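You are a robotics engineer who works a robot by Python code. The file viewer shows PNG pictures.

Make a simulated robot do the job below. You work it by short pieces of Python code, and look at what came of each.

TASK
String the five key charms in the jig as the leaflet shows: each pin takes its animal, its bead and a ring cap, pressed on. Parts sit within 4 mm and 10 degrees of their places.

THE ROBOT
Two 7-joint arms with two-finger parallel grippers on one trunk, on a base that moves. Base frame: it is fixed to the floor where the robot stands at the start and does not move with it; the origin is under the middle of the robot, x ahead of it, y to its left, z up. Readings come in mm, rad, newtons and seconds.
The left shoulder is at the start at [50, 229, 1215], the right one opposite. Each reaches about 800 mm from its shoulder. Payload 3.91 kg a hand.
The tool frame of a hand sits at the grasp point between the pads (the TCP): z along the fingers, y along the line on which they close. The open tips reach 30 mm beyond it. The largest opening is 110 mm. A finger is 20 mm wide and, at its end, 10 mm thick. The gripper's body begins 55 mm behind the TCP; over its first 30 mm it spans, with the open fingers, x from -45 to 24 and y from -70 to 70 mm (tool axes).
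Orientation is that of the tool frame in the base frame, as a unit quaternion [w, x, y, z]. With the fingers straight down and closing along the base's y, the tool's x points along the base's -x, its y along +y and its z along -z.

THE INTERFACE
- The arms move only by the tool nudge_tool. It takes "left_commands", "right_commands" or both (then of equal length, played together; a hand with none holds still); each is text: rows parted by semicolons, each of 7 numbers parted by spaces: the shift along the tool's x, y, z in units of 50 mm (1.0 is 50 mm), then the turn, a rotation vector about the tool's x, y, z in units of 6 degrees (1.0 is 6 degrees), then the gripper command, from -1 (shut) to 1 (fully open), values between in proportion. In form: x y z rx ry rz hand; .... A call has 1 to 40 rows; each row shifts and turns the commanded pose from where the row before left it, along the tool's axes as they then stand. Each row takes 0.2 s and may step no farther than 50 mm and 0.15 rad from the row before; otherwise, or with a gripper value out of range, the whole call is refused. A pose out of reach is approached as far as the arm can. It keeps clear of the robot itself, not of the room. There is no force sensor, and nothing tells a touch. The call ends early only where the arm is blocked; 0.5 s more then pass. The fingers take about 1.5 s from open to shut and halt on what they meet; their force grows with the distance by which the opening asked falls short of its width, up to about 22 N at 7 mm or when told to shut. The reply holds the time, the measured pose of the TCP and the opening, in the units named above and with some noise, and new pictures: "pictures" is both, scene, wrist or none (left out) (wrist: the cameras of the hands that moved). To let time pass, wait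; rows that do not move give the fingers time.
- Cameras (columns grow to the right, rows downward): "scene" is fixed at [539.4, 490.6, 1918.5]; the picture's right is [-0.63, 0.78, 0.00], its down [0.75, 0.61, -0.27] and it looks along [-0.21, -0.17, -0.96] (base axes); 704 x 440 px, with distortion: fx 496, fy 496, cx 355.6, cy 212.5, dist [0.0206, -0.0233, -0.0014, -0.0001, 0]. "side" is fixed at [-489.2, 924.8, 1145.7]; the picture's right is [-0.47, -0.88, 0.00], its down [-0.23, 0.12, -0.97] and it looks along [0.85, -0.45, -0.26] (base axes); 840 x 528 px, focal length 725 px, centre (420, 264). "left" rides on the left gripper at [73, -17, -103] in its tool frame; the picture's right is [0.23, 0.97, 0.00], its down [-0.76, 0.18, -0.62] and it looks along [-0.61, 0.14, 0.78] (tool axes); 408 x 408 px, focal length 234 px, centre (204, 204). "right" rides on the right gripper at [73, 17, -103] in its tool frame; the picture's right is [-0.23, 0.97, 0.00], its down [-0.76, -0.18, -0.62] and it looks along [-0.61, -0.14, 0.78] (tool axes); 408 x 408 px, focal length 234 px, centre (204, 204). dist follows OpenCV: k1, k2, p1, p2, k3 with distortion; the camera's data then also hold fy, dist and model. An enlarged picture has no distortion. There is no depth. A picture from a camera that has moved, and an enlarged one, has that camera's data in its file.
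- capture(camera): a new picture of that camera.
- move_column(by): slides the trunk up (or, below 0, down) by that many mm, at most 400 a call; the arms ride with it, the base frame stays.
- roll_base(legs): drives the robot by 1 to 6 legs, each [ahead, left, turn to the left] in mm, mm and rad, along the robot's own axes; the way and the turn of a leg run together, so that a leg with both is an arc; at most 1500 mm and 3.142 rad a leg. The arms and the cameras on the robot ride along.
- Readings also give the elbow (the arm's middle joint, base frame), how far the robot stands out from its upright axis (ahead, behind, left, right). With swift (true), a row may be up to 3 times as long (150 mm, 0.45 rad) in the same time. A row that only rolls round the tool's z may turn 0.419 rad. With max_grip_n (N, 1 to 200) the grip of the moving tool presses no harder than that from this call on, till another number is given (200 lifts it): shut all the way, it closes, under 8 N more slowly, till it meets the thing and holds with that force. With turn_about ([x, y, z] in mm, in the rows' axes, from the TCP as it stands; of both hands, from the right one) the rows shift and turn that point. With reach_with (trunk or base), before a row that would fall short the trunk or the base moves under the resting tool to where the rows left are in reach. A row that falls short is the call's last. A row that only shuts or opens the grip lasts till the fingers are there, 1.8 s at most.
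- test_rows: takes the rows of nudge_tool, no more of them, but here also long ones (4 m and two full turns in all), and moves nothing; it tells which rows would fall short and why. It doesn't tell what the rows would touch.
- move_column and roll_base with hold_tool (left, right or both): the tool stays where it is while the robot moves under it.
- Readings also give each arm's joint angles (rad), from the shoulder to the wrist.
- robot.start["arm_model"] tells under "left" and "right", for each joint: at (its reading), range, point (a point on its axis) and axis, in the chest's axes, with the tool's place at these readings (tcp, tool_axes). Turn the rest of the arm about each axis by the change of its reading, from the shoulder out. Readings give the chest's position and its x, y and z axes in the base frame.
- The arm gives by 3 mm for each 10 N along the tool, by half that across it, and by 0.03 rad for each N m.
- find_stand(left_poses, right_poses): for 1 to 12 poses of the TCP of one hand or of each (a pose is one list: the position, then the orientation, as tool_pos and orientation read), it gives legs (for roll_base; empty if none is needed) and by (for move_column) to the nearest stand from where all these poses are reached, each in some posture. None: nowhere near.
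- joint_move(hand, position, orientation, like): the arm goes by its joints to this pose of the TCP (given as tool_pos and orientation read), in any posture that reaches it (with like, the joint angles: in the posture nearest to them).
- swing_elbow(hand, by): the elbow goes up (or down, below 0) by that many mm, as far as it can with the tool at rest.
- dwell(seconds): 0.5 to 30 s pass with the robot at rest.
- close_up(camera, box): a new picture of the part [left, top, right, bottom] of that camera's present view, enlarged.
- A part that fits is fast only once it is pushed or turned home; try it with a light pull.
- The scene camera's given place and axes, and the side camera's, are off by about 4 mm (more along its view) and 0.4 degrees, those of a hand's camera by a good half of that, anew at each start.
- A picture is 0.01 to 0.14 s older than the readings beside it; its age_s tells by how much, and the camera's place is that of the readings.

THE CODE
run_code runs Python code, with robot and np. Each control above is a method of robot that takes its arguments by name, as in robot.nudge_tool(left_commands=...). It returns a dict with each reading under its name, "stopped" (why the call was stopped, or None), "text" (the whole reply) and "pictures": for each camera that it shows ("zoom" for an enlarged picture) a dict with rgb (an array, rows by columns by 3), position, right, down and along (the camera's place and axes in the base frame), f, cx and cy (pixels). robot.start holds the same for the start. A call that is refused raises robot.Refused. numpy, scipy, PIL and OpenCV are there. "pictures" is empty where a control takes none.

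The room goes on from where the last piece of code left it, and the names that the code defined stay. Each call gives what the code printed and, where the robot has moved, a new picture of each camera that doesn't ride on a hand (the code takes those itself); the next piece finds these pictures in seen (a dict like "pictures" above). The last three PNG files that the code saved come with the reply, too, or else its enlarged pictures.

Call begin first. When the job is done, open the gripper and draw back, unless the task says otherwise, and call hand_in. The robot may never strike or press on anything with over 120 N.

Request:
begin()

```text
The code runs in /workdir/runs/start0.
time: 0.0
left_tool_pos: [319.6, 373.5, 1113.6]
left_orientation: [0.0, 0.0, 1.0, 0.0]
left_gripper_width: 110.2
left_joint angles: [0.084, 1.799, 0.113, 2.175, 1.871, -1.6, 0.613]
left_elbow: [63.4, 530.2, 1288.3]
right_tool_pos: [415.1, -21.9, 1043.3]
right_orientation: [0.0, 0.0, 1.0, 0.0]
right_gripper_width: 110.0
right_joint angles: [2.354, -0.016, -2.452, 1.756, 2.499, -0.831, 1.002]
right_elbow: [281.5, -208.2, 1424.8]
trunk travel left (down, up): [-435.0, 68.0]
robot x, y, heading: [1.8, -0.5, 0.006]
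stands out: [465.0, 295.0, 600.0, 295.0]
chest position: [-0.1, -0.3, 1215.3]
chest axes: [[1.0, 0.0, 0.0], [0.0, 1.0, 0.0], [0.0, 0.0, 1.0]]
at 0 s; pictures: scene, side
```

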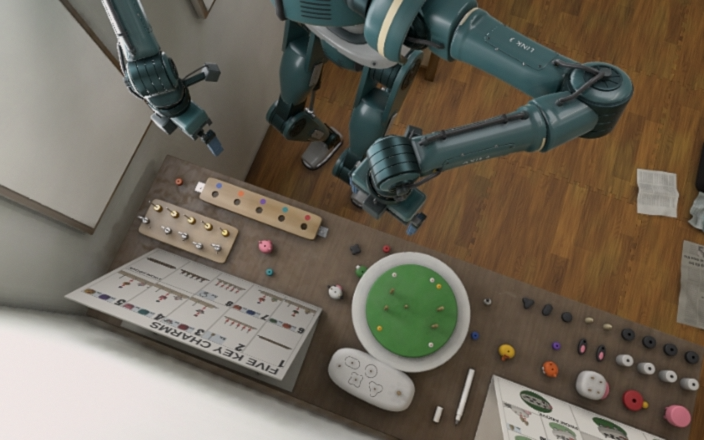

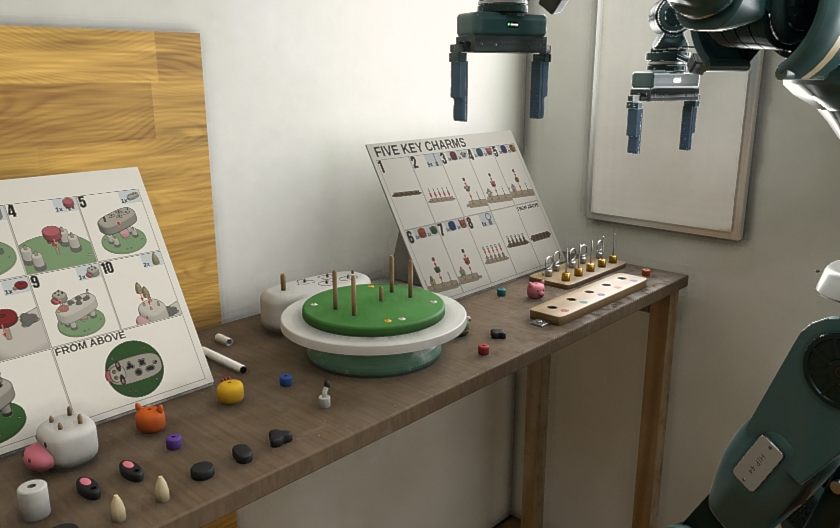

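```python
from PIL import Image
def save(p,name,scale=1):
    im=Image.fromarray(p['rgb'] if isinstance(p,dict) else p)
    if scale!=1: im=im.resize((int(im.width*scale),int(im.height*scale)),Image.LANCZOS)
    im.save(name)
print(robot.start.keys())
r=robot.close_up(camera='scene',box=[60,230,340,400]); print(r['text']); save(r['pictures']['zoom'],'a.png')
r=robot.close_up(camera='scene',box=[120,150,400,320]); save(r['pictures']['zoom'],'b.png')
r=robot.close_up(camera='side',box=[350,120,590,310]); save(r['pictures']['zoom'],'c.png')
print({k:(v if k!='rgb' else v.shape) for k,v in r['pictures']['zoom'].items()})
print(robot.start['arm_model'])
```

```text
dict_keys(['stopped', 'text', 'time', 'left_tool_pos', 'left_orientation', 'left_gripper_width', 'left_joint angles', 'left_elbow', 'right_tool_pos', 'right_orientation', 'right_gripper_width', 'right_joint angles', 'right_elbow', 'trunk travel left (down, up)', 'robot x, y, heading', 'stands out', 'chest position', 'chest axes', 'pictures', 'arm_model'])
2.52 times; it has an f, cx and cy of its own
{'position': array([-489.2,  924.8, 1145.7]), 'right': array([-0.4685, -0.8834,  0.    ]), 'down': array([-0.2275,  0.1207, -0.9663]), 'along': array([ 0.8536, -0.4527, -0.2576]), 'f': 2015.7, 'cx': 281.1, 'cy': 400.2, 'age_s': 0.095, 'rgb': (528, 840, 3)}
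{'left': {'at': [0.08308, 1.80013, 0.11275, 2.17451, 1.87064, -1.59994, 0.61191], 'range': [[-1.15192, 2.96706], [-0.40143, 2.56563], [-2.56563, 2.56563], [0.03491, 2.51327], [-2.86234, 2.86234], [-2.00713, 2.00713], [-3.00197, 3.00197]], 'point': [[50.0, 164.6, 0.0], [50.0, 229.0, 0.0], [48.2, 319.6, 21.1], [63.8, 530.4, 74.0], [153.2, 491.0, 82.7], [320.1, 373.9, 88.7], [320.1, 373.9, 33.7]], 'axis': [[0.0, -1.0, 0.0], [0.9966, 0.0, 0.0829], [0.0188, -0.9738, -0.2265], [0.1923, 0.2258, -0.955], [-0.8184, 0.574, -0.0291], [-0.5742, -0.8187, 0.0001], [0.0001, 0.0, 1.0]], 'slides': [False, False, False, False, False, False, False], 'tcp': [320.1, 373.9, -101.3], 'tool_axes': [[-1.0, -0.0002, 0.0001], [-0.0002, 1.0, 0.0], [-0.0001, 0.0, -1.0]]}, 'right': {'at': [2.35393, -0.01518, -2.45201, 1.75563, 2.49949, -0.83095, 1.00164], 'range': [[-1.15192, 2.96706], [-0.40143, 2.56563], [-2.56563, 2.56563], [0.03491, 2.51327], [-2.86234, 2.86234], [-2.00713, 2.00713], [-3.00197, 3.00197]], 'point': [[50.0, -164.6, 0.0], [50.0, -229.0, 0.0], [115.9, -227.6, 65.6], [280.4, -211.6, 207.6], [334.5, -149.2, 154.7], [415.7, -22.2, 17.3], [415.7, -22.2, -37.7]], 'axis': [[0.0, -1.0, 0.0], [0.7055, 0.0, -0.7087], [0.7086, 0.0151, 0.7054], [-0.4571, 0.7714, 0.4427], [0.398, 0.6226, -0.6738], [0.8424, -0.5388, -0.0002], [0.0001, 0.0006, -1.0]], 'slides': [False, False, False, False, False, False, False], 'tcp': [415.8, -22.1, -172.7], 'tool_axes': [[-1.0, -0.0001, -0.0001], [-0.0001, 1.0, 0.0006], [0.0001, 0.0006, -1.0]]}}
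at 0 s; pictures: a.png, b.png, c.png
```

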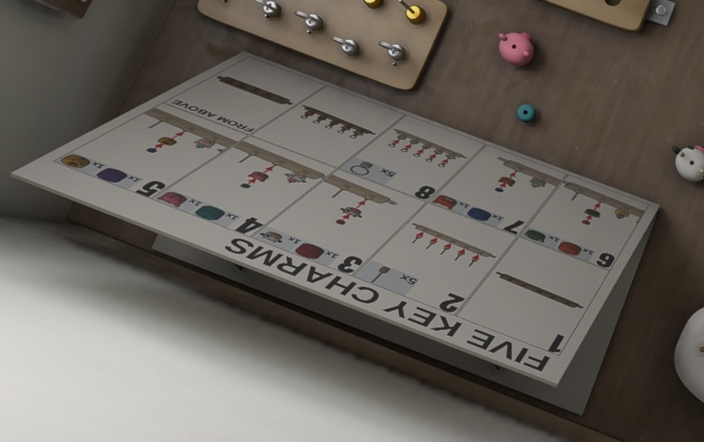

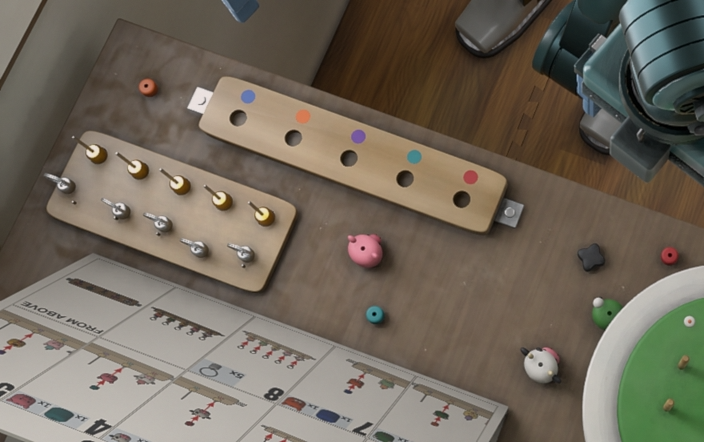

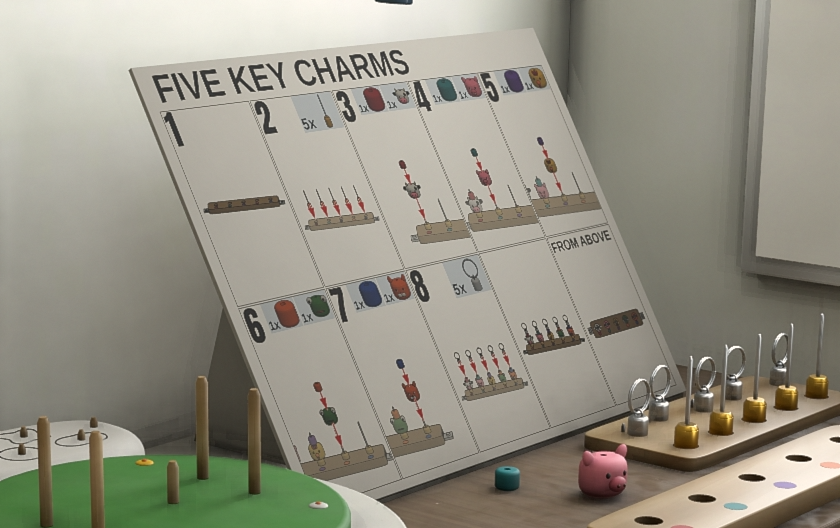

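```python
r=robot.close_up(camera='side',box=[400,135,530,220]); print(r['text']); save(r['pictures']['zoom'],'a.png',1.5)
r=robot.close_up(camera='side',box=[405,205,565,300]); save(r['pictures']['zoom'],'b.png',1.5)
r=robot.close_up(camera='side',box=[520,220,680,330]); save(r['pictures']['zoom'],'c.png',1.5)
```

```text
6.21 times; it has an f, cx and cy of its own
at 0 s; pictures: a.png, b.png, c.png
```

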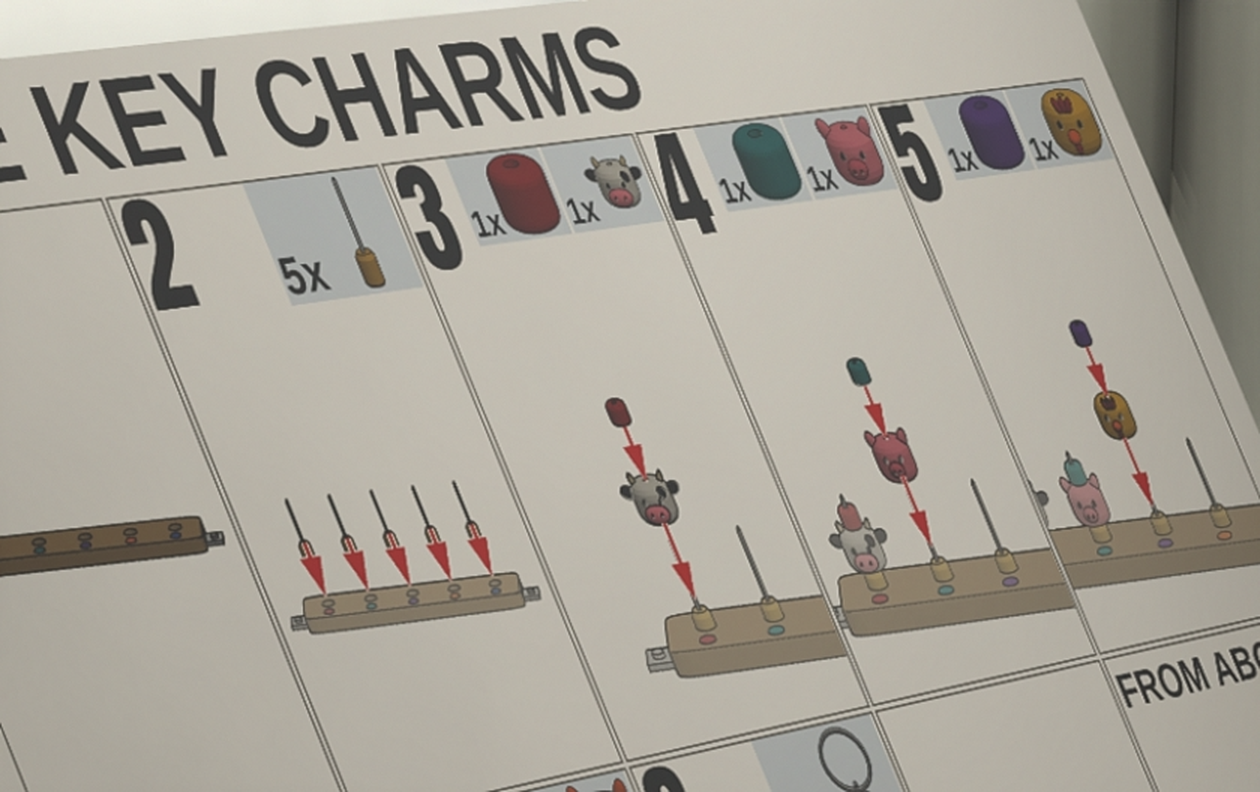

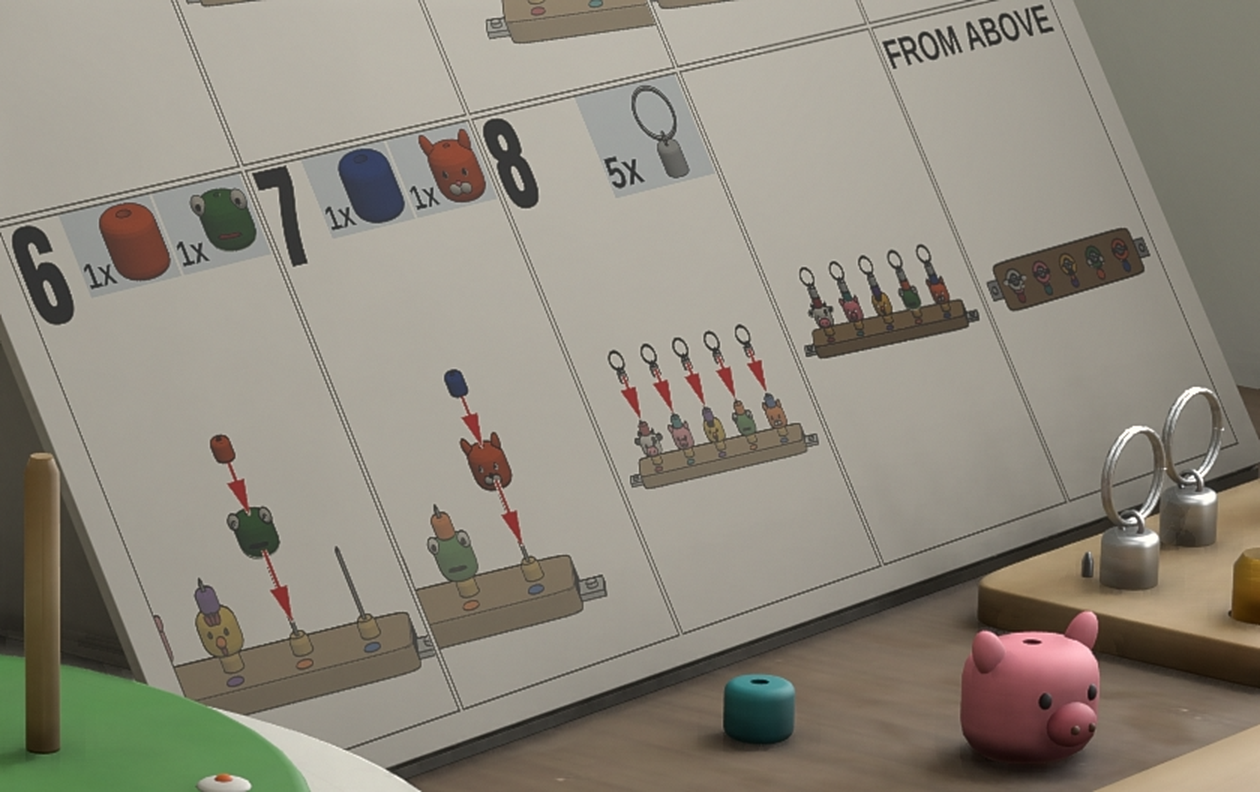

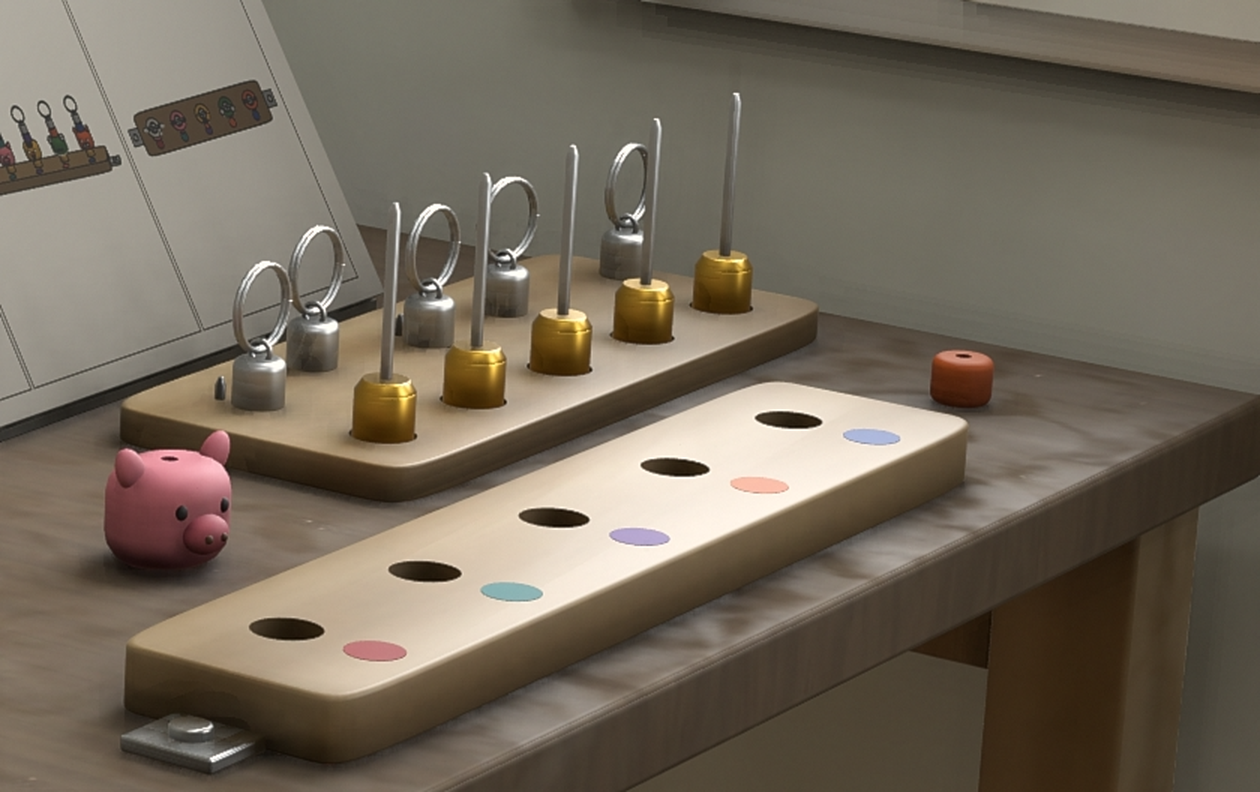

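```python
r=robot.close_up(camera='scene',box=[310,220,450,310]); print(r['text']); save(r['pictures']['zoom'],'a.png',1.5)
r=robot.close_up(camera='scene',box=[450,280,620,400]); save(r['pictures']['zoom'],'b.png',1.5)
r=robot.close_up(camera='side',box=[100,290,540,480]); save(r['pictures']['zoom'],'c.png',1.5)
```

```text
4.91 times; it has an f, cx and cy of its own
at 0 s; pictures: a.png, b.png, c.png
```

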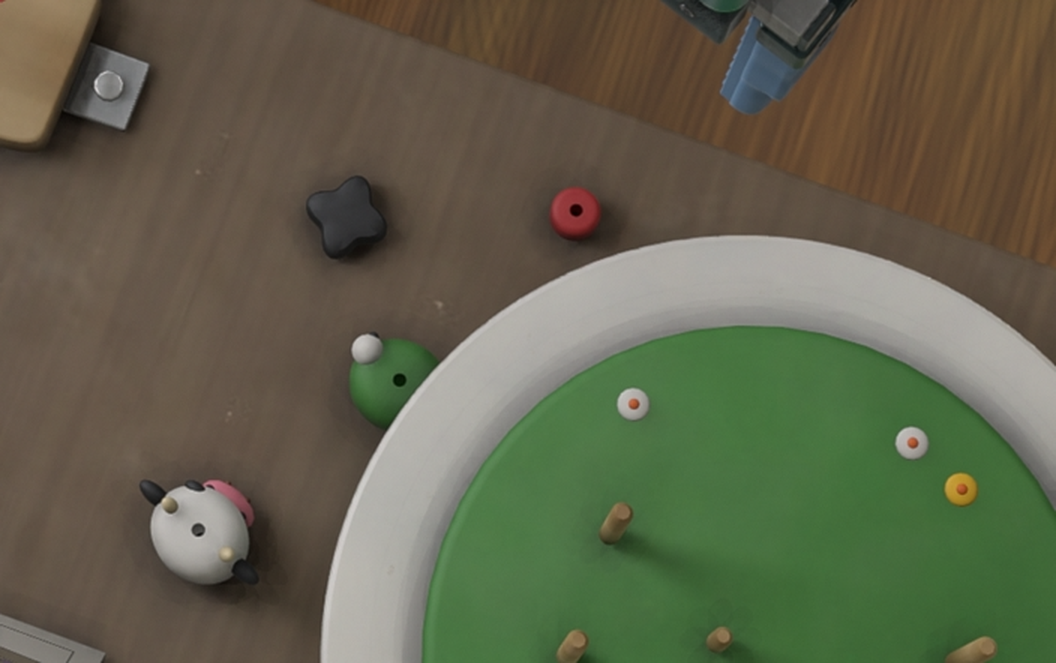

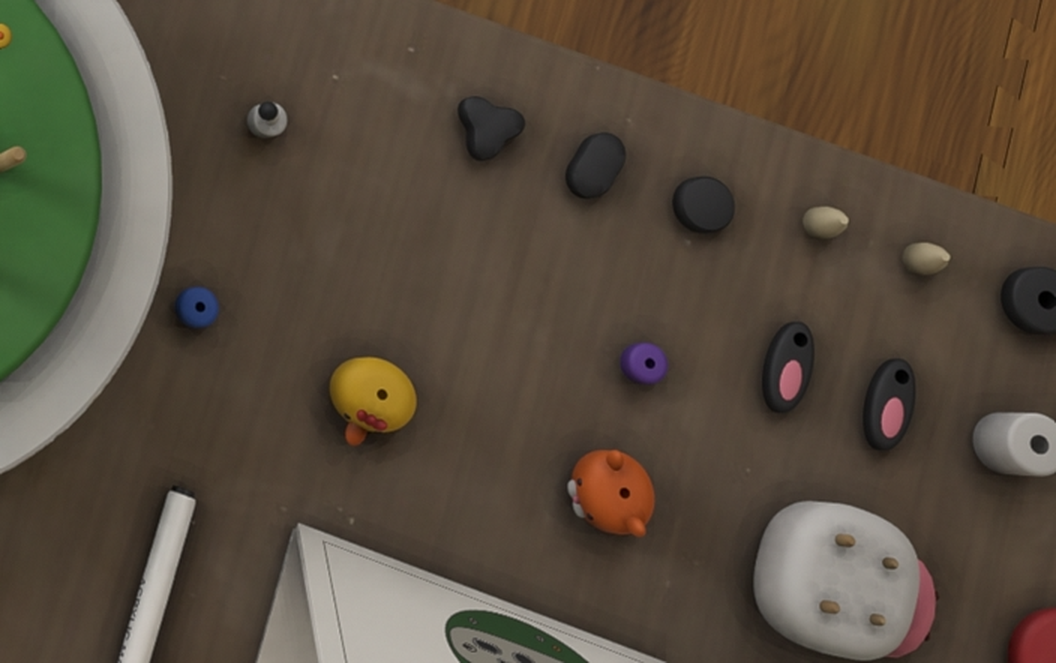

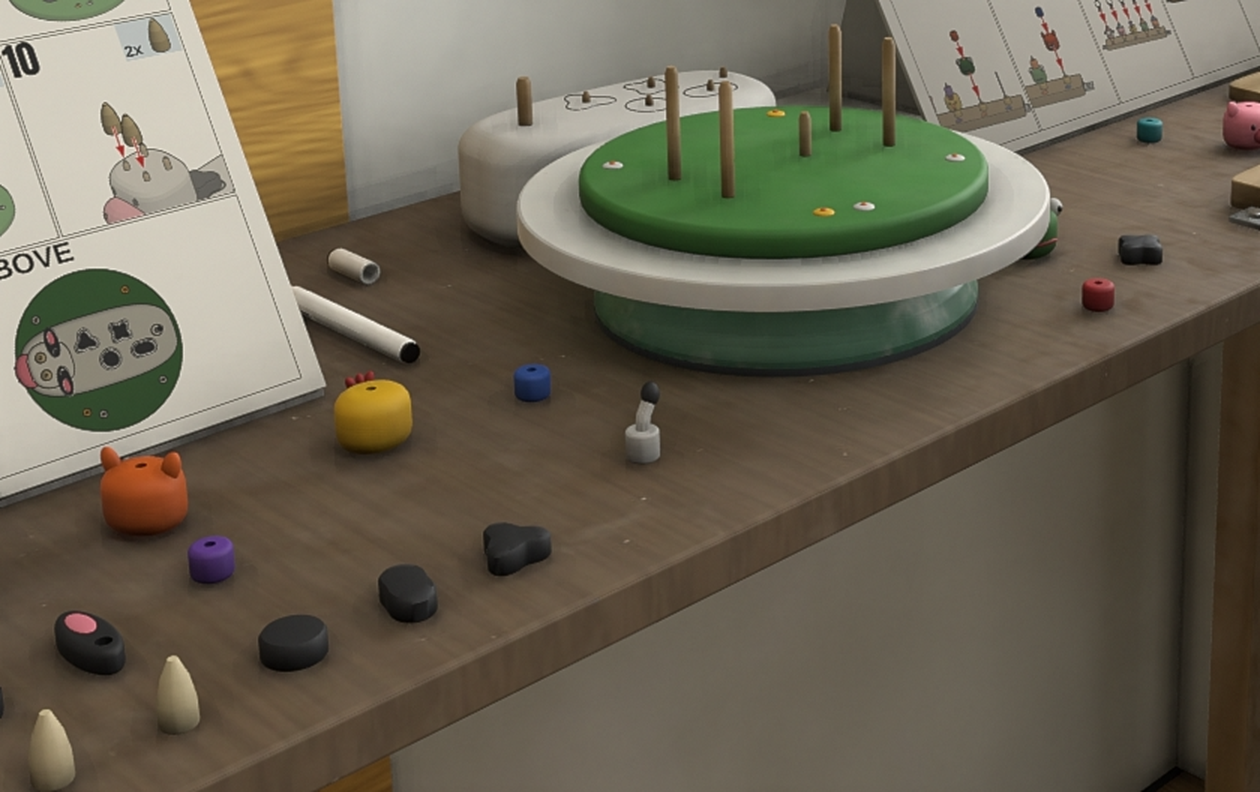

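```python
r=robot.capture(camera='left'); save(r['pictures']['left'],'a.png',2); print({k:(v if k!='rgb' else v.shape) for k,v in r['pictures']['left'].items()})
r=robot.capture(camera='right'); save(r['pictures']['right'],'b.png',2); print({k:(v if k!='rgb' else v.shape) for k,v in r['pictures']['right'].items()})
r=robot.close_up(camera='side',box=[495,222,560,262]); save(r['pictures']['zoom'],'c.png',1.5)
print({k:(v if k!='rgb' else v.shape) for k,v in robot.start['pictures']['scene'].items()})
```

```text
{'position': array([ 247.4,  358.5, 1216.9]), 'right': array([-2.270e-01,  9.739e-01, -3.000e-04]), 'down': array([0.7608, 0.1775, 0.6242]), 'along': array([ 0.6079,  0.1414, -0.7813]), 'f': 233.6, 'cx': 204.0, 'cy': 204.0, 'age_s': 0.097, 'rgb': (408, 408, 3)}
{'position': array([ 341.9,   -5.6, 1145.1]), 'right': array([0.227 , 0.9739, 0.0019]), 'down': array([ 0.7621, -0.1787,  0.6224]), 'along': array([ 0.6064, -0.1398, -0.7828]), 'f': 233.6, 'cx': 204.0, 'cy': 204.0, 'age_s': 0.079, 'rgb': (408, 408, 3)}
{'position': array([ 539.4,  490.6, 1918.5]), 'right': array([-0.6291,  0.7773,  0.    ]), 'down': array([ 0.7487,  0.6059, -0.2691]), 'along': array([-0.2091, -0.1693, -0.9631]), 'f': 496.0, 'cx': 355.6, 'cy': 212.5, 'fy': 496.0, 'dist': array([ 0.0206, -0.0233, -0.0014, -0.0001,  0.    ]), 'model': 'radial', 'age_s': 0.095, 'rgb': (440, 704, 3)}
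at 0 s; pictures: a.png, b.png, c.png
```

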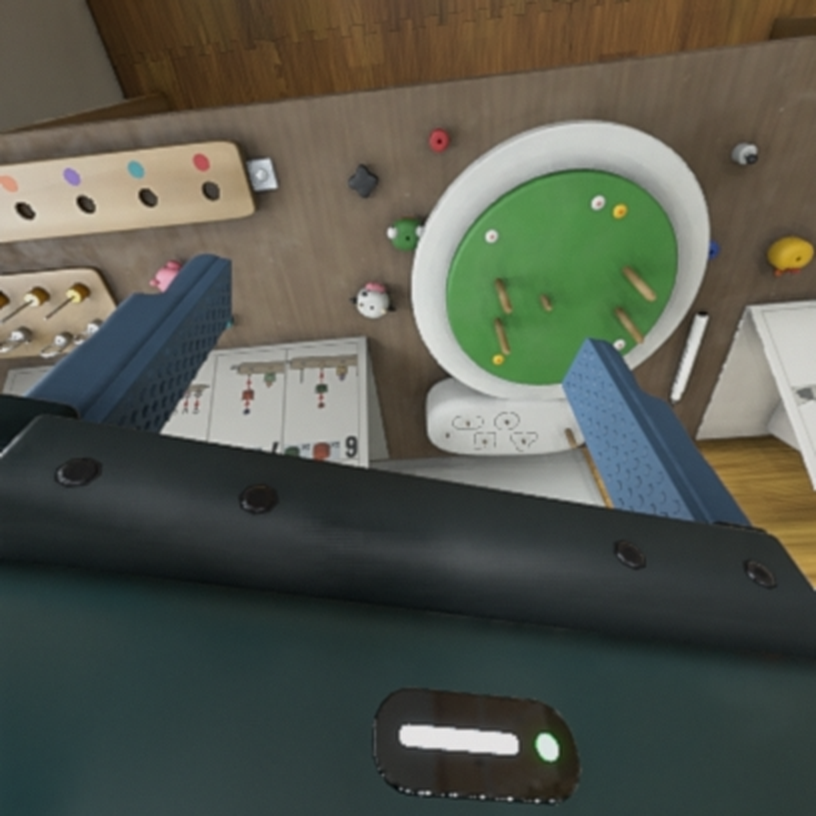

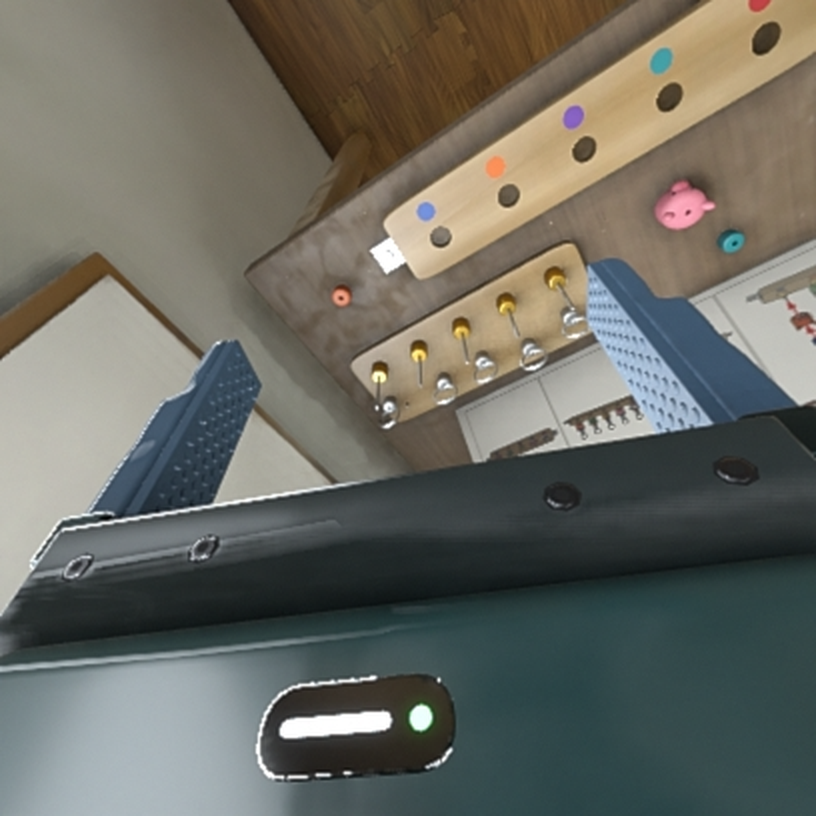

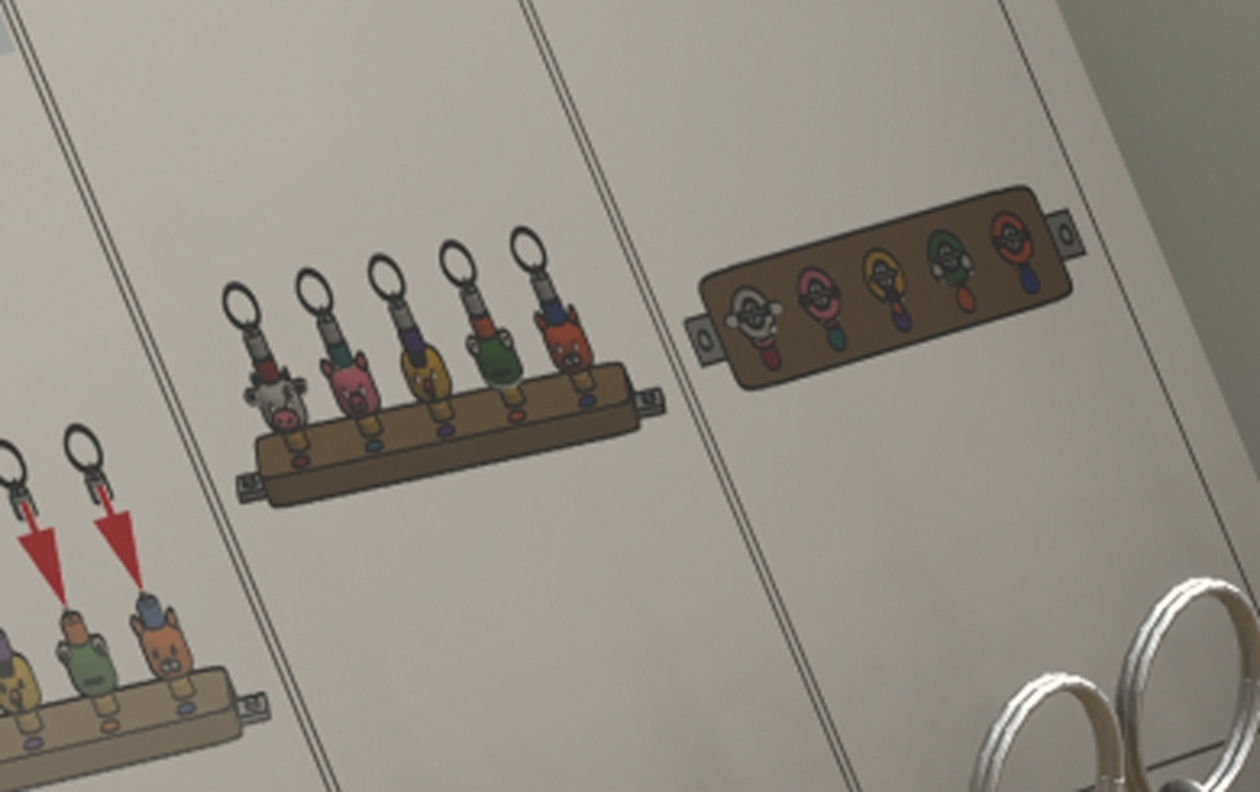

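```python
import cv2
from scipy.spatial.transform import Rotation as Rot
np.set_printoptions(precision=2,suppress=True,linewidth=160)
def ray(p,u,v):
    if 'dist' in p:
        K=np.array([[p['f'],0,p['cx']],[0,p.get('fy',p['f']),p['cy']],[0,0,1.]])
        x,y=cv2.undistortPoints(np.array([[[u,v]]],float),K,np.array(p['dist'],float))[0,0]
    else:
        x=(u-p['cx'])/p['f']; y=(v-p['cy'])/p['f']
    d=p['along']+x*p['right']+y*p['down']
    return np.array(p['position'],float),d/np.linalg.norm(d)
def proj(p,X):
    d=np.asarray(X,float)-p['position']
    z=d@p['along']; x=d@p['right']/z; y=d@p['down']/z
    if 'dist' in p:
        k1,k2,p1,p2,k3=p['dist']; r2=x*x+y*y; s=1+k1*r2+k2*r2*r2+k3*r2**3
        x,y=x*s+2*p1*x*y+p2*(r2+2*x*x), y*s+p1*(r2+2*y*y)+2*p2*x*y
    return np.stack([p['cx']+p['f']*x,p['cy']+p['f']*y],-1)
def onz(p,u,v,z):
    o,d=ray(p,u,v); return o+d*(z-o[2])/d[2]
def tri(rays):
    A=np.zeros((3,3));b=np.zeros(3)
    for o,d in rays:
        M=np.eye(3)-np.outer(d,d);A+=M;b+=M@o
    X=np.linalg.solve(A,b)
    return X,[float(np.linalg.norm(np.cross(X-o,d))) for o,d in rays]
zs=robot.close_up(camera='scene',box=[120,150,400,320])['pictures']['zoom']
zd=robot.close_up(camera='side',box=[520,220,680,330])['pictures']['zoom']
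for n,a,b in [('h1',(462,199),(287,629)),('h2',(405,179),(424,571)),('h3',(349,158),(554,517)),('h4',(293,138),(675,467)),('h5',(238,118),(788,420)),('pigtop',(363,248),(168,459)),('orange',(147,87),(963,355)),('dot1',(470,177),(374,651)),('dot5',(248,97),(871,437)),('pin1tip',(243,196),(397,204)),('pin5tip',(73,137),(737,94))]:
    print(n,*tri([ray(zs,*a),ray(zd,b[0]/1.5,b[1]/1.5)]))
```

```text
h1 [394.3  215.58 776.38] [0.9627377111509028, 0.9627377111509008]
h2 [413.38 161.04 776.44] [0.9733034992695344, 0.9733034992696012]
h3 [431.48 106.41 776.78] [0.7173950609504757, 0.7173950609504166]
h4 [450.34  51.64 776.68] [0.6609196246999802, 0.6609196247001846]
h5 [468.83  -2.72 776.78] [0.5050513438726236, 0.5050513438727777]
pigtop [488.76 177.79 786.3 ] [0.36221289089143544, 0.3622128908913522]
orange [500.81 -94.21 774.3 ] [0.9544361050112536, 0.9544361050114305]
dot1 [373.33 207.63 776.21] [0.774179772842924, 0.7741797728429921]
dot5 [447.2   -9.98 776.78] [0.6734701548642389, 0.6734701548641756]
pin1tip [524.66  77.72 831.56] [2.6805224744308687, 2.6805224744309233]
pin5tip [579.79 -82.61 832.  ] [0.24690947667324292, 0.24690947667299074]
at 0 s; pictures: 014_zoom.png, 015_zoom.png
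```

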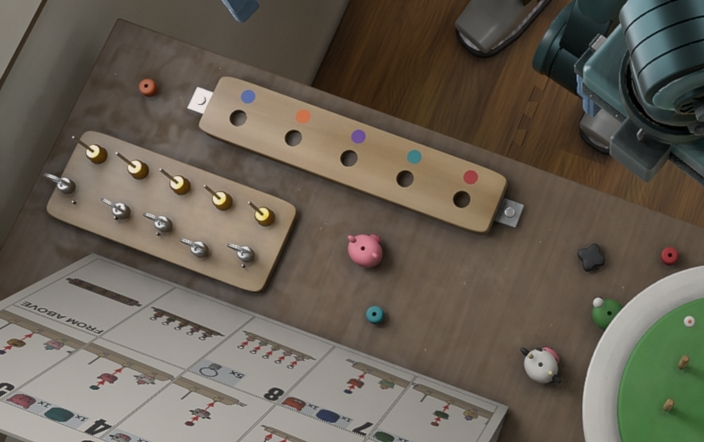

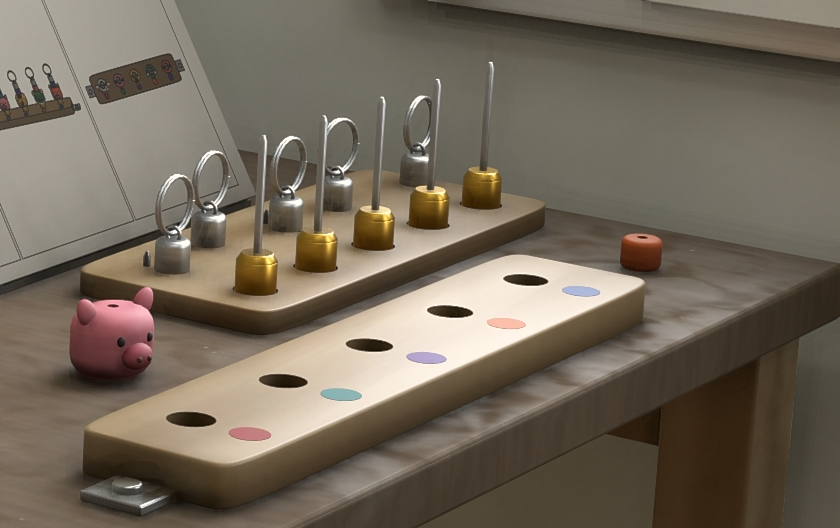

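```python
for i in range(5):
    r=robot.dwell(seconds=0.5)
    print(r['left_tool_pos'],r['left_orientation'],r['right_tool_pos'],r['right_orientation'],r['left_gripper_width'],r['robot x, y, heading'],r['chest position'],r['left_joint angles'])
print(r['text'])
for i in range(3):
    r=robot.capture(camera='right'); p=r['pictures']['right']; print(list(r.keys()),p['position'],repr(p['along'].tolist()))
r=robot.close_up(camera='side',box=[420,10,600,130]); save(r['pictures']['zoom'],'a.png')
r=robot.close_up(camera='side',box=[580,0,840,170]); save(r['pictures']['zoom'],'b.png')
sc=robot.start['pictures']['scene']
for n,uv in dict(red=(387,249),frog=(363,271),cow=(336,290),blue=(475,335),chick=(508,351),purple=(556,345),fox=(552,368),teal=(269,271),plate=(412,310),tblcorner=(168,155),tbledge=(700,334)).items(): print(n,onz(sc,*uv,780 if n[:3]!='tbl' else 761))
```

```text
[319.6, 373.6, 1113.5] [0.0, 0.0, 1.0, 0.0] [415.0, -21.8, 1043.3] [0.0, 0.0, 1.0, 0.0] 110.2 [1.8, -0.5, 0.006] [-0.1, -0.3, 1215.3] [0.082, 1.799, 0.113, 2.175, 1.871, -1.6, 0.613]
[319.6, 373.5, 1113.5] [0.0, 0.0, 1.0, 0.0] [415.0, -21.9, 1043.3] [0.0, 0.0, 1.0, 0.0] 110.2 [1.8, -0.5, 0.006] [-0.1, -0.3, 1215.3] [0.084, 1.799, 0.113, 2.175, 1.871, -1.6, 0.613]
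[319.6, 373.5, 1113.6] [0.0, 0.0, 1.0, 0.0] [415.0, -21.9, 1043.3] [0.0, 0.0, 1.0, 0.0] 110.2 [1.8, -0.5, 0.006] [-0.1, -0.3, 1215.3] [0.084, 1.799, 0.113, 2.175, 1.871, -1.6, 0.613]
[319.6, 373.5, 1113.6] [0.0, 0.0, 1.0, 0.0] [415.1, -21.9, 1043.3] [0.0, 0.0, 1.0, 0.0] 110.2 [1.8, -0.5, 0.006] [-0.1, -0.3, 1215.3] [0.084, 1.799, 0.113, 2.175, 1.871, -1.6, 0.613]
[319.6, 373.5, 1113.6] [0.0, 0.0, 1.0, 0.0] [415.1, -21.9, 1043.3] [0.0, 0.0, 1.0, 0.0] 110.2 [1.8, -0.5, 0.006] [-0.1, -0.3, 1215.3] [0.084, 1.799, 0.113, 2.175, 1.871, -1.6, 0.613]
time: 2.5
left_tool_pos: [319.6, 373.5, 1113.6]
left_orientation: [0.0, 0.0, 1.0, 0.0]
left_gripper_width: 110.2
left_joint angles: [0.084, 1.799, 0.113, 2.175, 1.871, -1.6, 0.613]
left_elbow: [63.4, 530.2, 1288.3]
right_tool_pos: [415.1, -21.9, 1043.3]
right_orientation: [0.0, 0.0, 1.0, 0.0]
right_gripper_width: 110.0
right_joint angles: [2.354, -0.016, -2.452, 1.756, 2.499, -0.831, 1.002]
right_elbow: [281.5, -208.2, 1424.8]
trunk travel left (down, up): [-435.0, 68.0]
robot x, y, heading: [1.8, -0.5, 0.006]
stands out: [465.0, 295.0, 600.0, 295.0]
chest position: [-0.1, -0.3, 1215.3]
chest axes: [[1.0, 0.0, 0.0], [0.0, 1.0, 0.0], [0.0, 0.0, 1.0]]
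['stopped', 'text', 'taken', 'pictures'] [ 341.9   -5.6 1145.1] [0.6064, -0.1398, -0.7828]
['stopped', 'text', 'taken', 'pictures'] [ 341.9   -5.6 1145.1] [0.6064, -0.1398, -0.7828]
['stopped', 'text', 'taken', 'pictures'] [ 341.9   -5.6 1145.1] [0.6064, -0.1398, -0.7828]
red [314.9  403.16 780.  ]
frog [390.44 391.93 780.  ]
cow [463.24 371.3  780.  ]
blue [345.26 675.4  780.  ]
chick [327.53 751.67 780.  ]
purple [250.18 826.73 780.  ]
fox [296.78 846.39 780.  ]
teal [526.78 223.41 780.  ]
plate [389.87 533.35 780.  ]
tblcorner [ 467.05 -170.44  761.  ]
tbledge [  20.71 1072.09  761.  ]
at 3 s; pictures: scene, side, a.png, b.png
```

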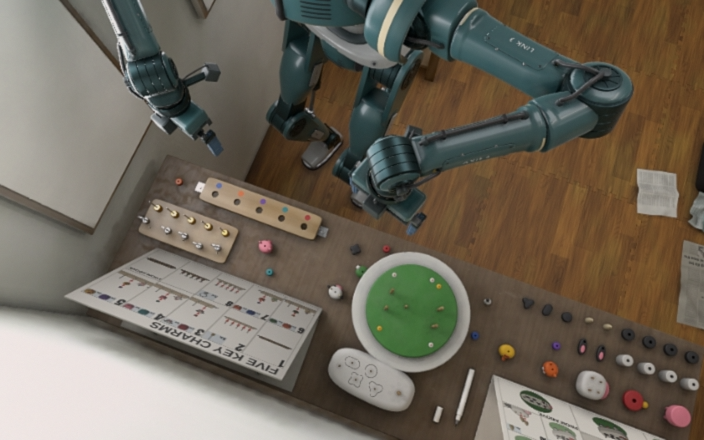

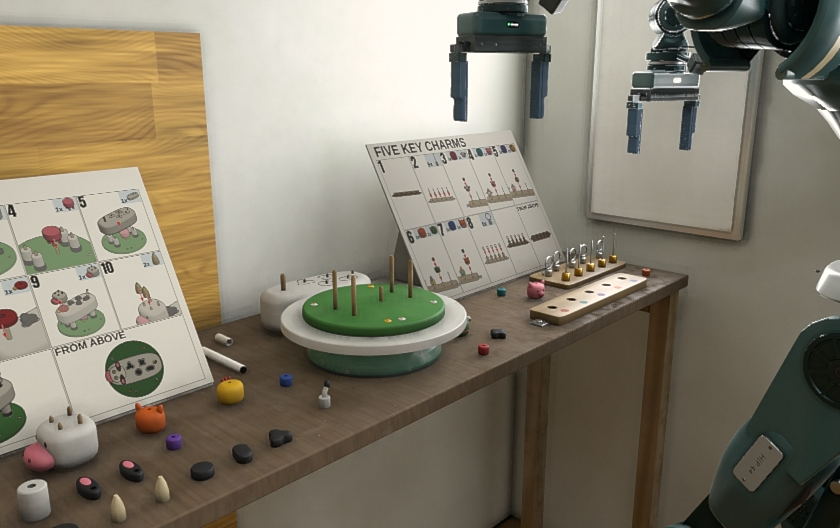

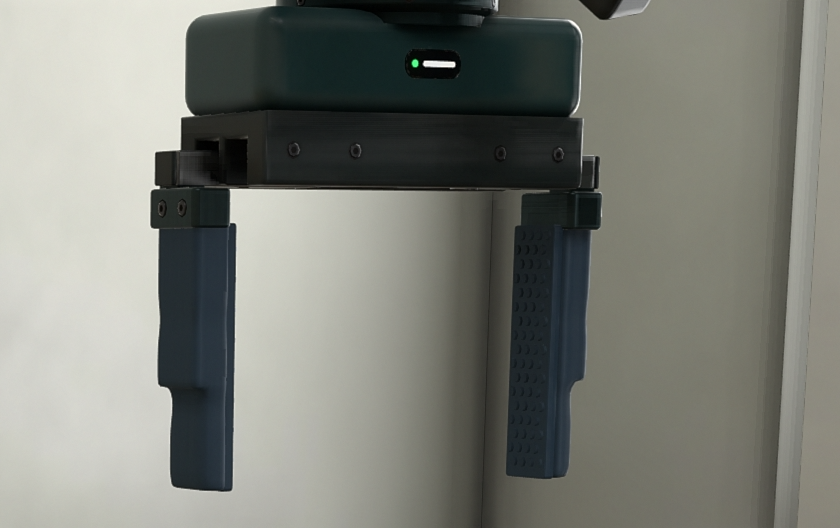

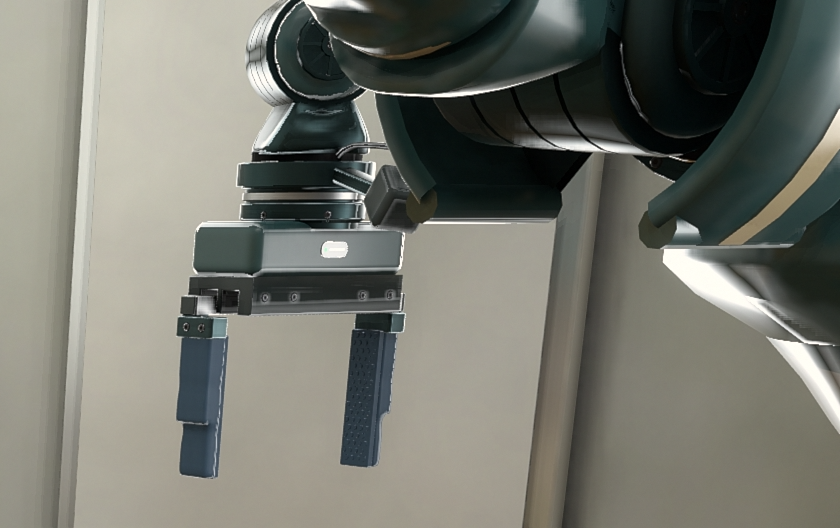

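```python
sd=robot.start['pictures']['side']
print('wb',tri([ray(sc,86,231),ray(sd,587,219)]),tri([ray(sc,151,121),ray(sd,743,240)]))
print('foot',onz(sc,310,167,0),onz(sc,340,130,0))
print('leaf top',tri([ray(sc,65,296),ray(sd,512,131)]),tri([ray(sc,292,391),ray(sd,366,145)]))
print('leaf bottom',onz(sc,157,249,761),onz(sc,322,308,761))
print('leaf2', onz(sc,494,375,761), tri([ray(sc,494,375),ray(sd,214,383)]))
def Rdown(yaw):  # yaw deg about base z from the standard down pose
    return Rot.from_euler('z',yaw,degrees=True).as_matrix()@np.array([[-1,0,0],[0,1,0],[0,0,-1.]])
def quat(R):
    q=Rot.from_matrix(R).as_quat(); return [float(q[3]),float(q[0]),float(q[1]),float(q[2])]
def mat(q): return Rot.from_quat([q[1],q[2],q[3],q[0]]).as_matrix()
P=lambda x,y,z,yaw:[x,y,z]+quat(Rdown(yaw))
print(robot.find_stand(left_poses=[P(297,846,800,-120+18),P(250,827,795,19),P(469,-3,870,19),P(394,215,830,19)],right_poses=[P(620,-100,810,109),P(394,215,870,109),P(501,-94,795,19)])['text'])
```

```text
wb (array([ 720.15, -137.77,  832.15]), [5.160161947514264, 5.1601619475139175]) (array([ 423.35, -241.1 ,  826.27]), [15.92602359190389, 15.92602359190376])
foot [  89.8  -115.04    0.  ] [-115.93 -124.33    0.  ]
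leaf top (array([ 791.28,   26.8 , 1022.34]), [0.8825356068494881, 0.8825356068494753]) (array([ 653.1 ,  436.36, 1024.12]), [12.276018512575218, 12.276018512575257])
leaf bottom [653.92 -21.77 761.  ] [513.92 370.53 761.  ]
leaf2 [386.   760.85 761.  ] (array([385.81, 758.77, 762.66]), [1.7157550016512668, 1.715755001651343])
legs: [[150.0, 150.0, 0.0]]
by: -200.0
at 3 s; pictures: scene, side
```

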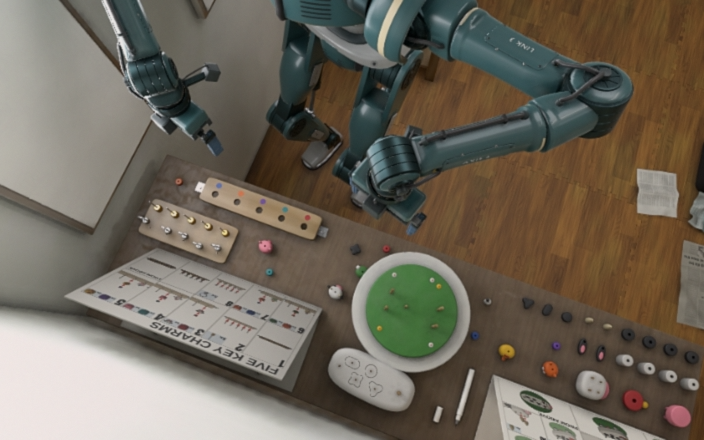

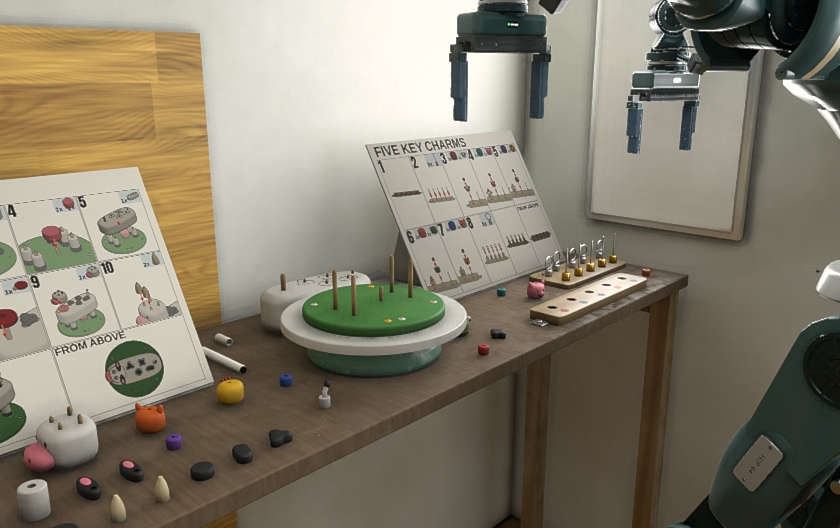

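```python
r=robot.roll_base(legs=[[60,170,0]]); print(r['text'])
```

```text
time: 4.8
left_tool_pos: [378.6, 540.5, 1113.2]
left_orientation: [0.0, 0.0, 1.0, 0.0]
left_gripper_width: 110.2
left_joint angles: [0.084, 1.799, 0.113, 2.175, 1.871, -1.6, 0.613]
left_elbow: [124.2, 699.3, 1291.9]
right_tool_pos: [475.1, 146.1, 1042.5]
right_orientation: [0.0, 0.0, 1.0, 0.001]
right_gripper_width: 110.0
right_joint angles: [2.354, -0.016, -2.452, 1.756, 2.499, -0.831, 1.002]
right_elbow: [337.8, -43.7, 1422.1]
trunk travel left (down, up): [-435.0, 68.0]
robot x, y, heading: [62.7, 169.5, -0.003]
stands out: [465.0, 295.0, 599.0, 295.0]
chest position: [58.8, 167.1, 1215.5]
chest axes: [[1.0, -0.0001, 0.0003], [0.0001, 1.0, 0.0006], [-0.0003, -0.0006, 1.0]]
at 5 s; pictures: scene, side
```

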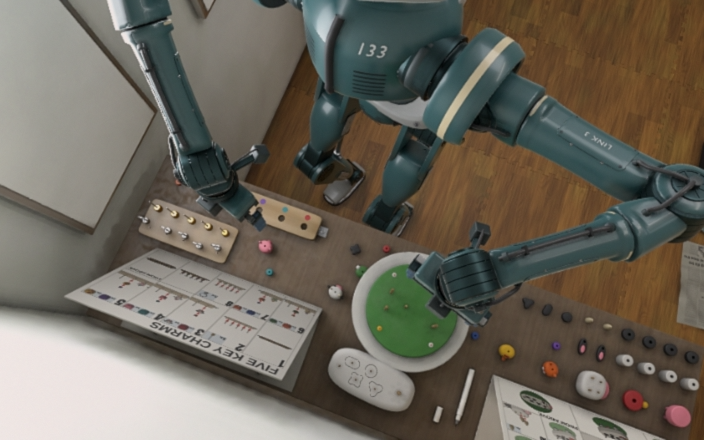

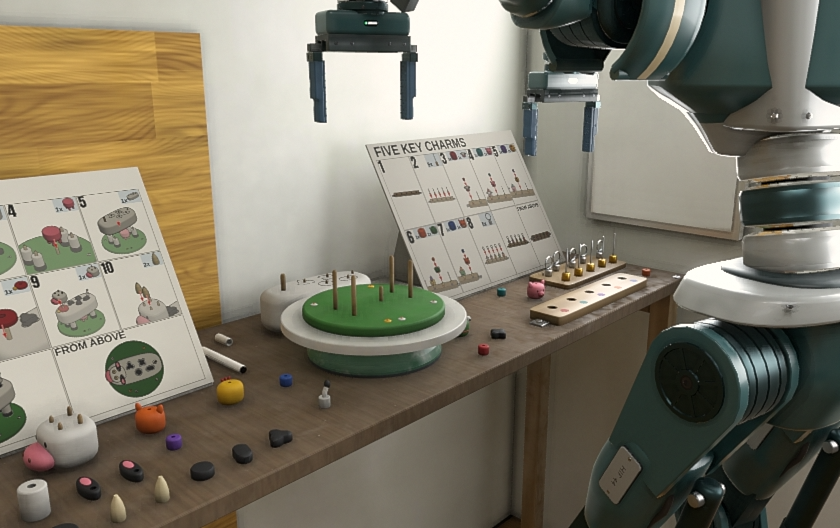

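```python
state={}
def upd(r):
    if 'left_tool_pos' in r: state.update({k:v for k,v in r.items() if k not in('pictures','text')})
    return r
upd(r)
def meas(h): return np.array(state[h+'_tool_pos'],float), mat(state[h+'_orientation'])
cmd={h:list(meas(h)) for h in('left','right')}
grip={'left':110.,'right':110.}
def mkrows(p0,R0,p1,R1,w,step=25,rstep=0.12,n=None):
    rv=Rot.from_matrix(R0.T@R1).as_rotvec()
    if n is None: n=int(max(1,np.ceil(np.linalg.norm(p1-p0)/step),np.ceil(np.linalg.norm(rv)/rstep)))
    rows=[];R=R0.copy();dR=Rot.from_rotvec(rv/n).as_matrix()
    for i in range(n):
        s=R.T@(p1-p0)/n/50
        rows.append(list(s)+list(np.degrees(rv/n)/6)+[np.clip(w/55-1,-1,1)]);R=R@dR
    return rows
def txt(rows): return '; '.join(' '.join('%.5f'%x for x in r) for r in rows)
def send(h,rows,**kw):
    for i in range(0,len(rows),40):
        r=upd(robot.nudge_tool(**{h+'_commands':txt(rows[i:i+40])},**kw))
        if r['stopped']:
            print('STOPPED',r['stopped']); cmd[h]=list(meas(h)); raise RuntimeError(r['text'])
    return r
def go(h,p=None,R=None,w=None,step=25,rstep=0.12,n=None,**kw):
    p0,R0=cmd[h]
    p1=p0 if p is None else np.array(p,float); R1=R0 if R is None else (Rdown(R) if np.isscalar(R) else R)
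    if w is not None: grip[h]=w
    r=send(h,mkrows(p0,R0,p1,R1,grip[h],step,rstep,n),**kw); cmd[h]=[p1,R1]
    return r
def test(h,p,R):
    p0,R0=cmd[h]; R1=Rdown(R) if np.isscalar(R) else R
    return robot.test_rows(**{h+'_commands':txt(mkrows(p0,R0,np.array(p,float),R1,grip[h],45,0.14))})['text']
TH=np.radians(18.8); U=np.array([np.cos(TH),np.sin(TH),0]); V=np.array([-np.sin(TH),np.cos(TH),0]); Z=np.array([0,0,1.])
def uv(p): p=np.array(p); return np.array([p@U,p@V,p[2]])
def st(h):
    p,R=meas(h); print(h,'pos',p,'err',p-cmd[h][0],'rot err deg',np.degrees(Rot.from_matrix(R@cmd[h][1].T).as_rotvec()),'w',state[h+'_gripper_width'],'elbow uv',uv(state[h+'_elbow']),'q',state[h+'_joint angles'],'chest',state['chest position'])
print(test('right',[470,100,930],19))
print(test('right',[620,-100,810],-71))
print(test('right',[580,-83,800],19))
print(test('left',[469,-3,830],19))
go('right',[470,120,950],19); st('right')
go('right',[470,120,930]); st('right')
r=robot.capture(camera='right'); save(r['pictures']['right'],'a.png',2)
```

```text
every row is in reach
every row is in reach
every row is in reach
left hand would fall short: row 7, 8, 9, 10, 11, 12, 13, 14 (row 7: joint 1, 2 at its end (1 is at the shoulder); short by 26.0 mm and 0.017 rad; no clear posture reaches the last pose from here; it does with the base 100.0 mm ahead and 0.0 to the left; it does with the tool turned by [0.087, -0.244, 0.0] rad about the base axes; with reach_with the robot looks for a place from which the rows are in reach)
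right pos [471.5 119.4 948.9] err [ 1.5 -0.6 -1.1] rot err deg [-0.02  0.11  0.11] w 110.0 elbow uv [ 343.87 -203.47 1345.5 ] q [2.058, 0.112, -2.414, 1.792, 2.04, -0.778, 0.929] chest [59.7, 168.0, 1215.5]
right pos [470.8 118.5 927.6] err [ 0.8 -1.5 -2.4] rot err deg [-0.13  0.09  0.  ] w 110.0 elbow uv [ 348.99 -208.91 1325.7 ] q [1.986, 0.124, -2.398, 1.777, 1.953, -0.785, 0.979] chest [59.9, 167.9, 1215.3]
at 7 s; pictures: scene, side, a.png
```

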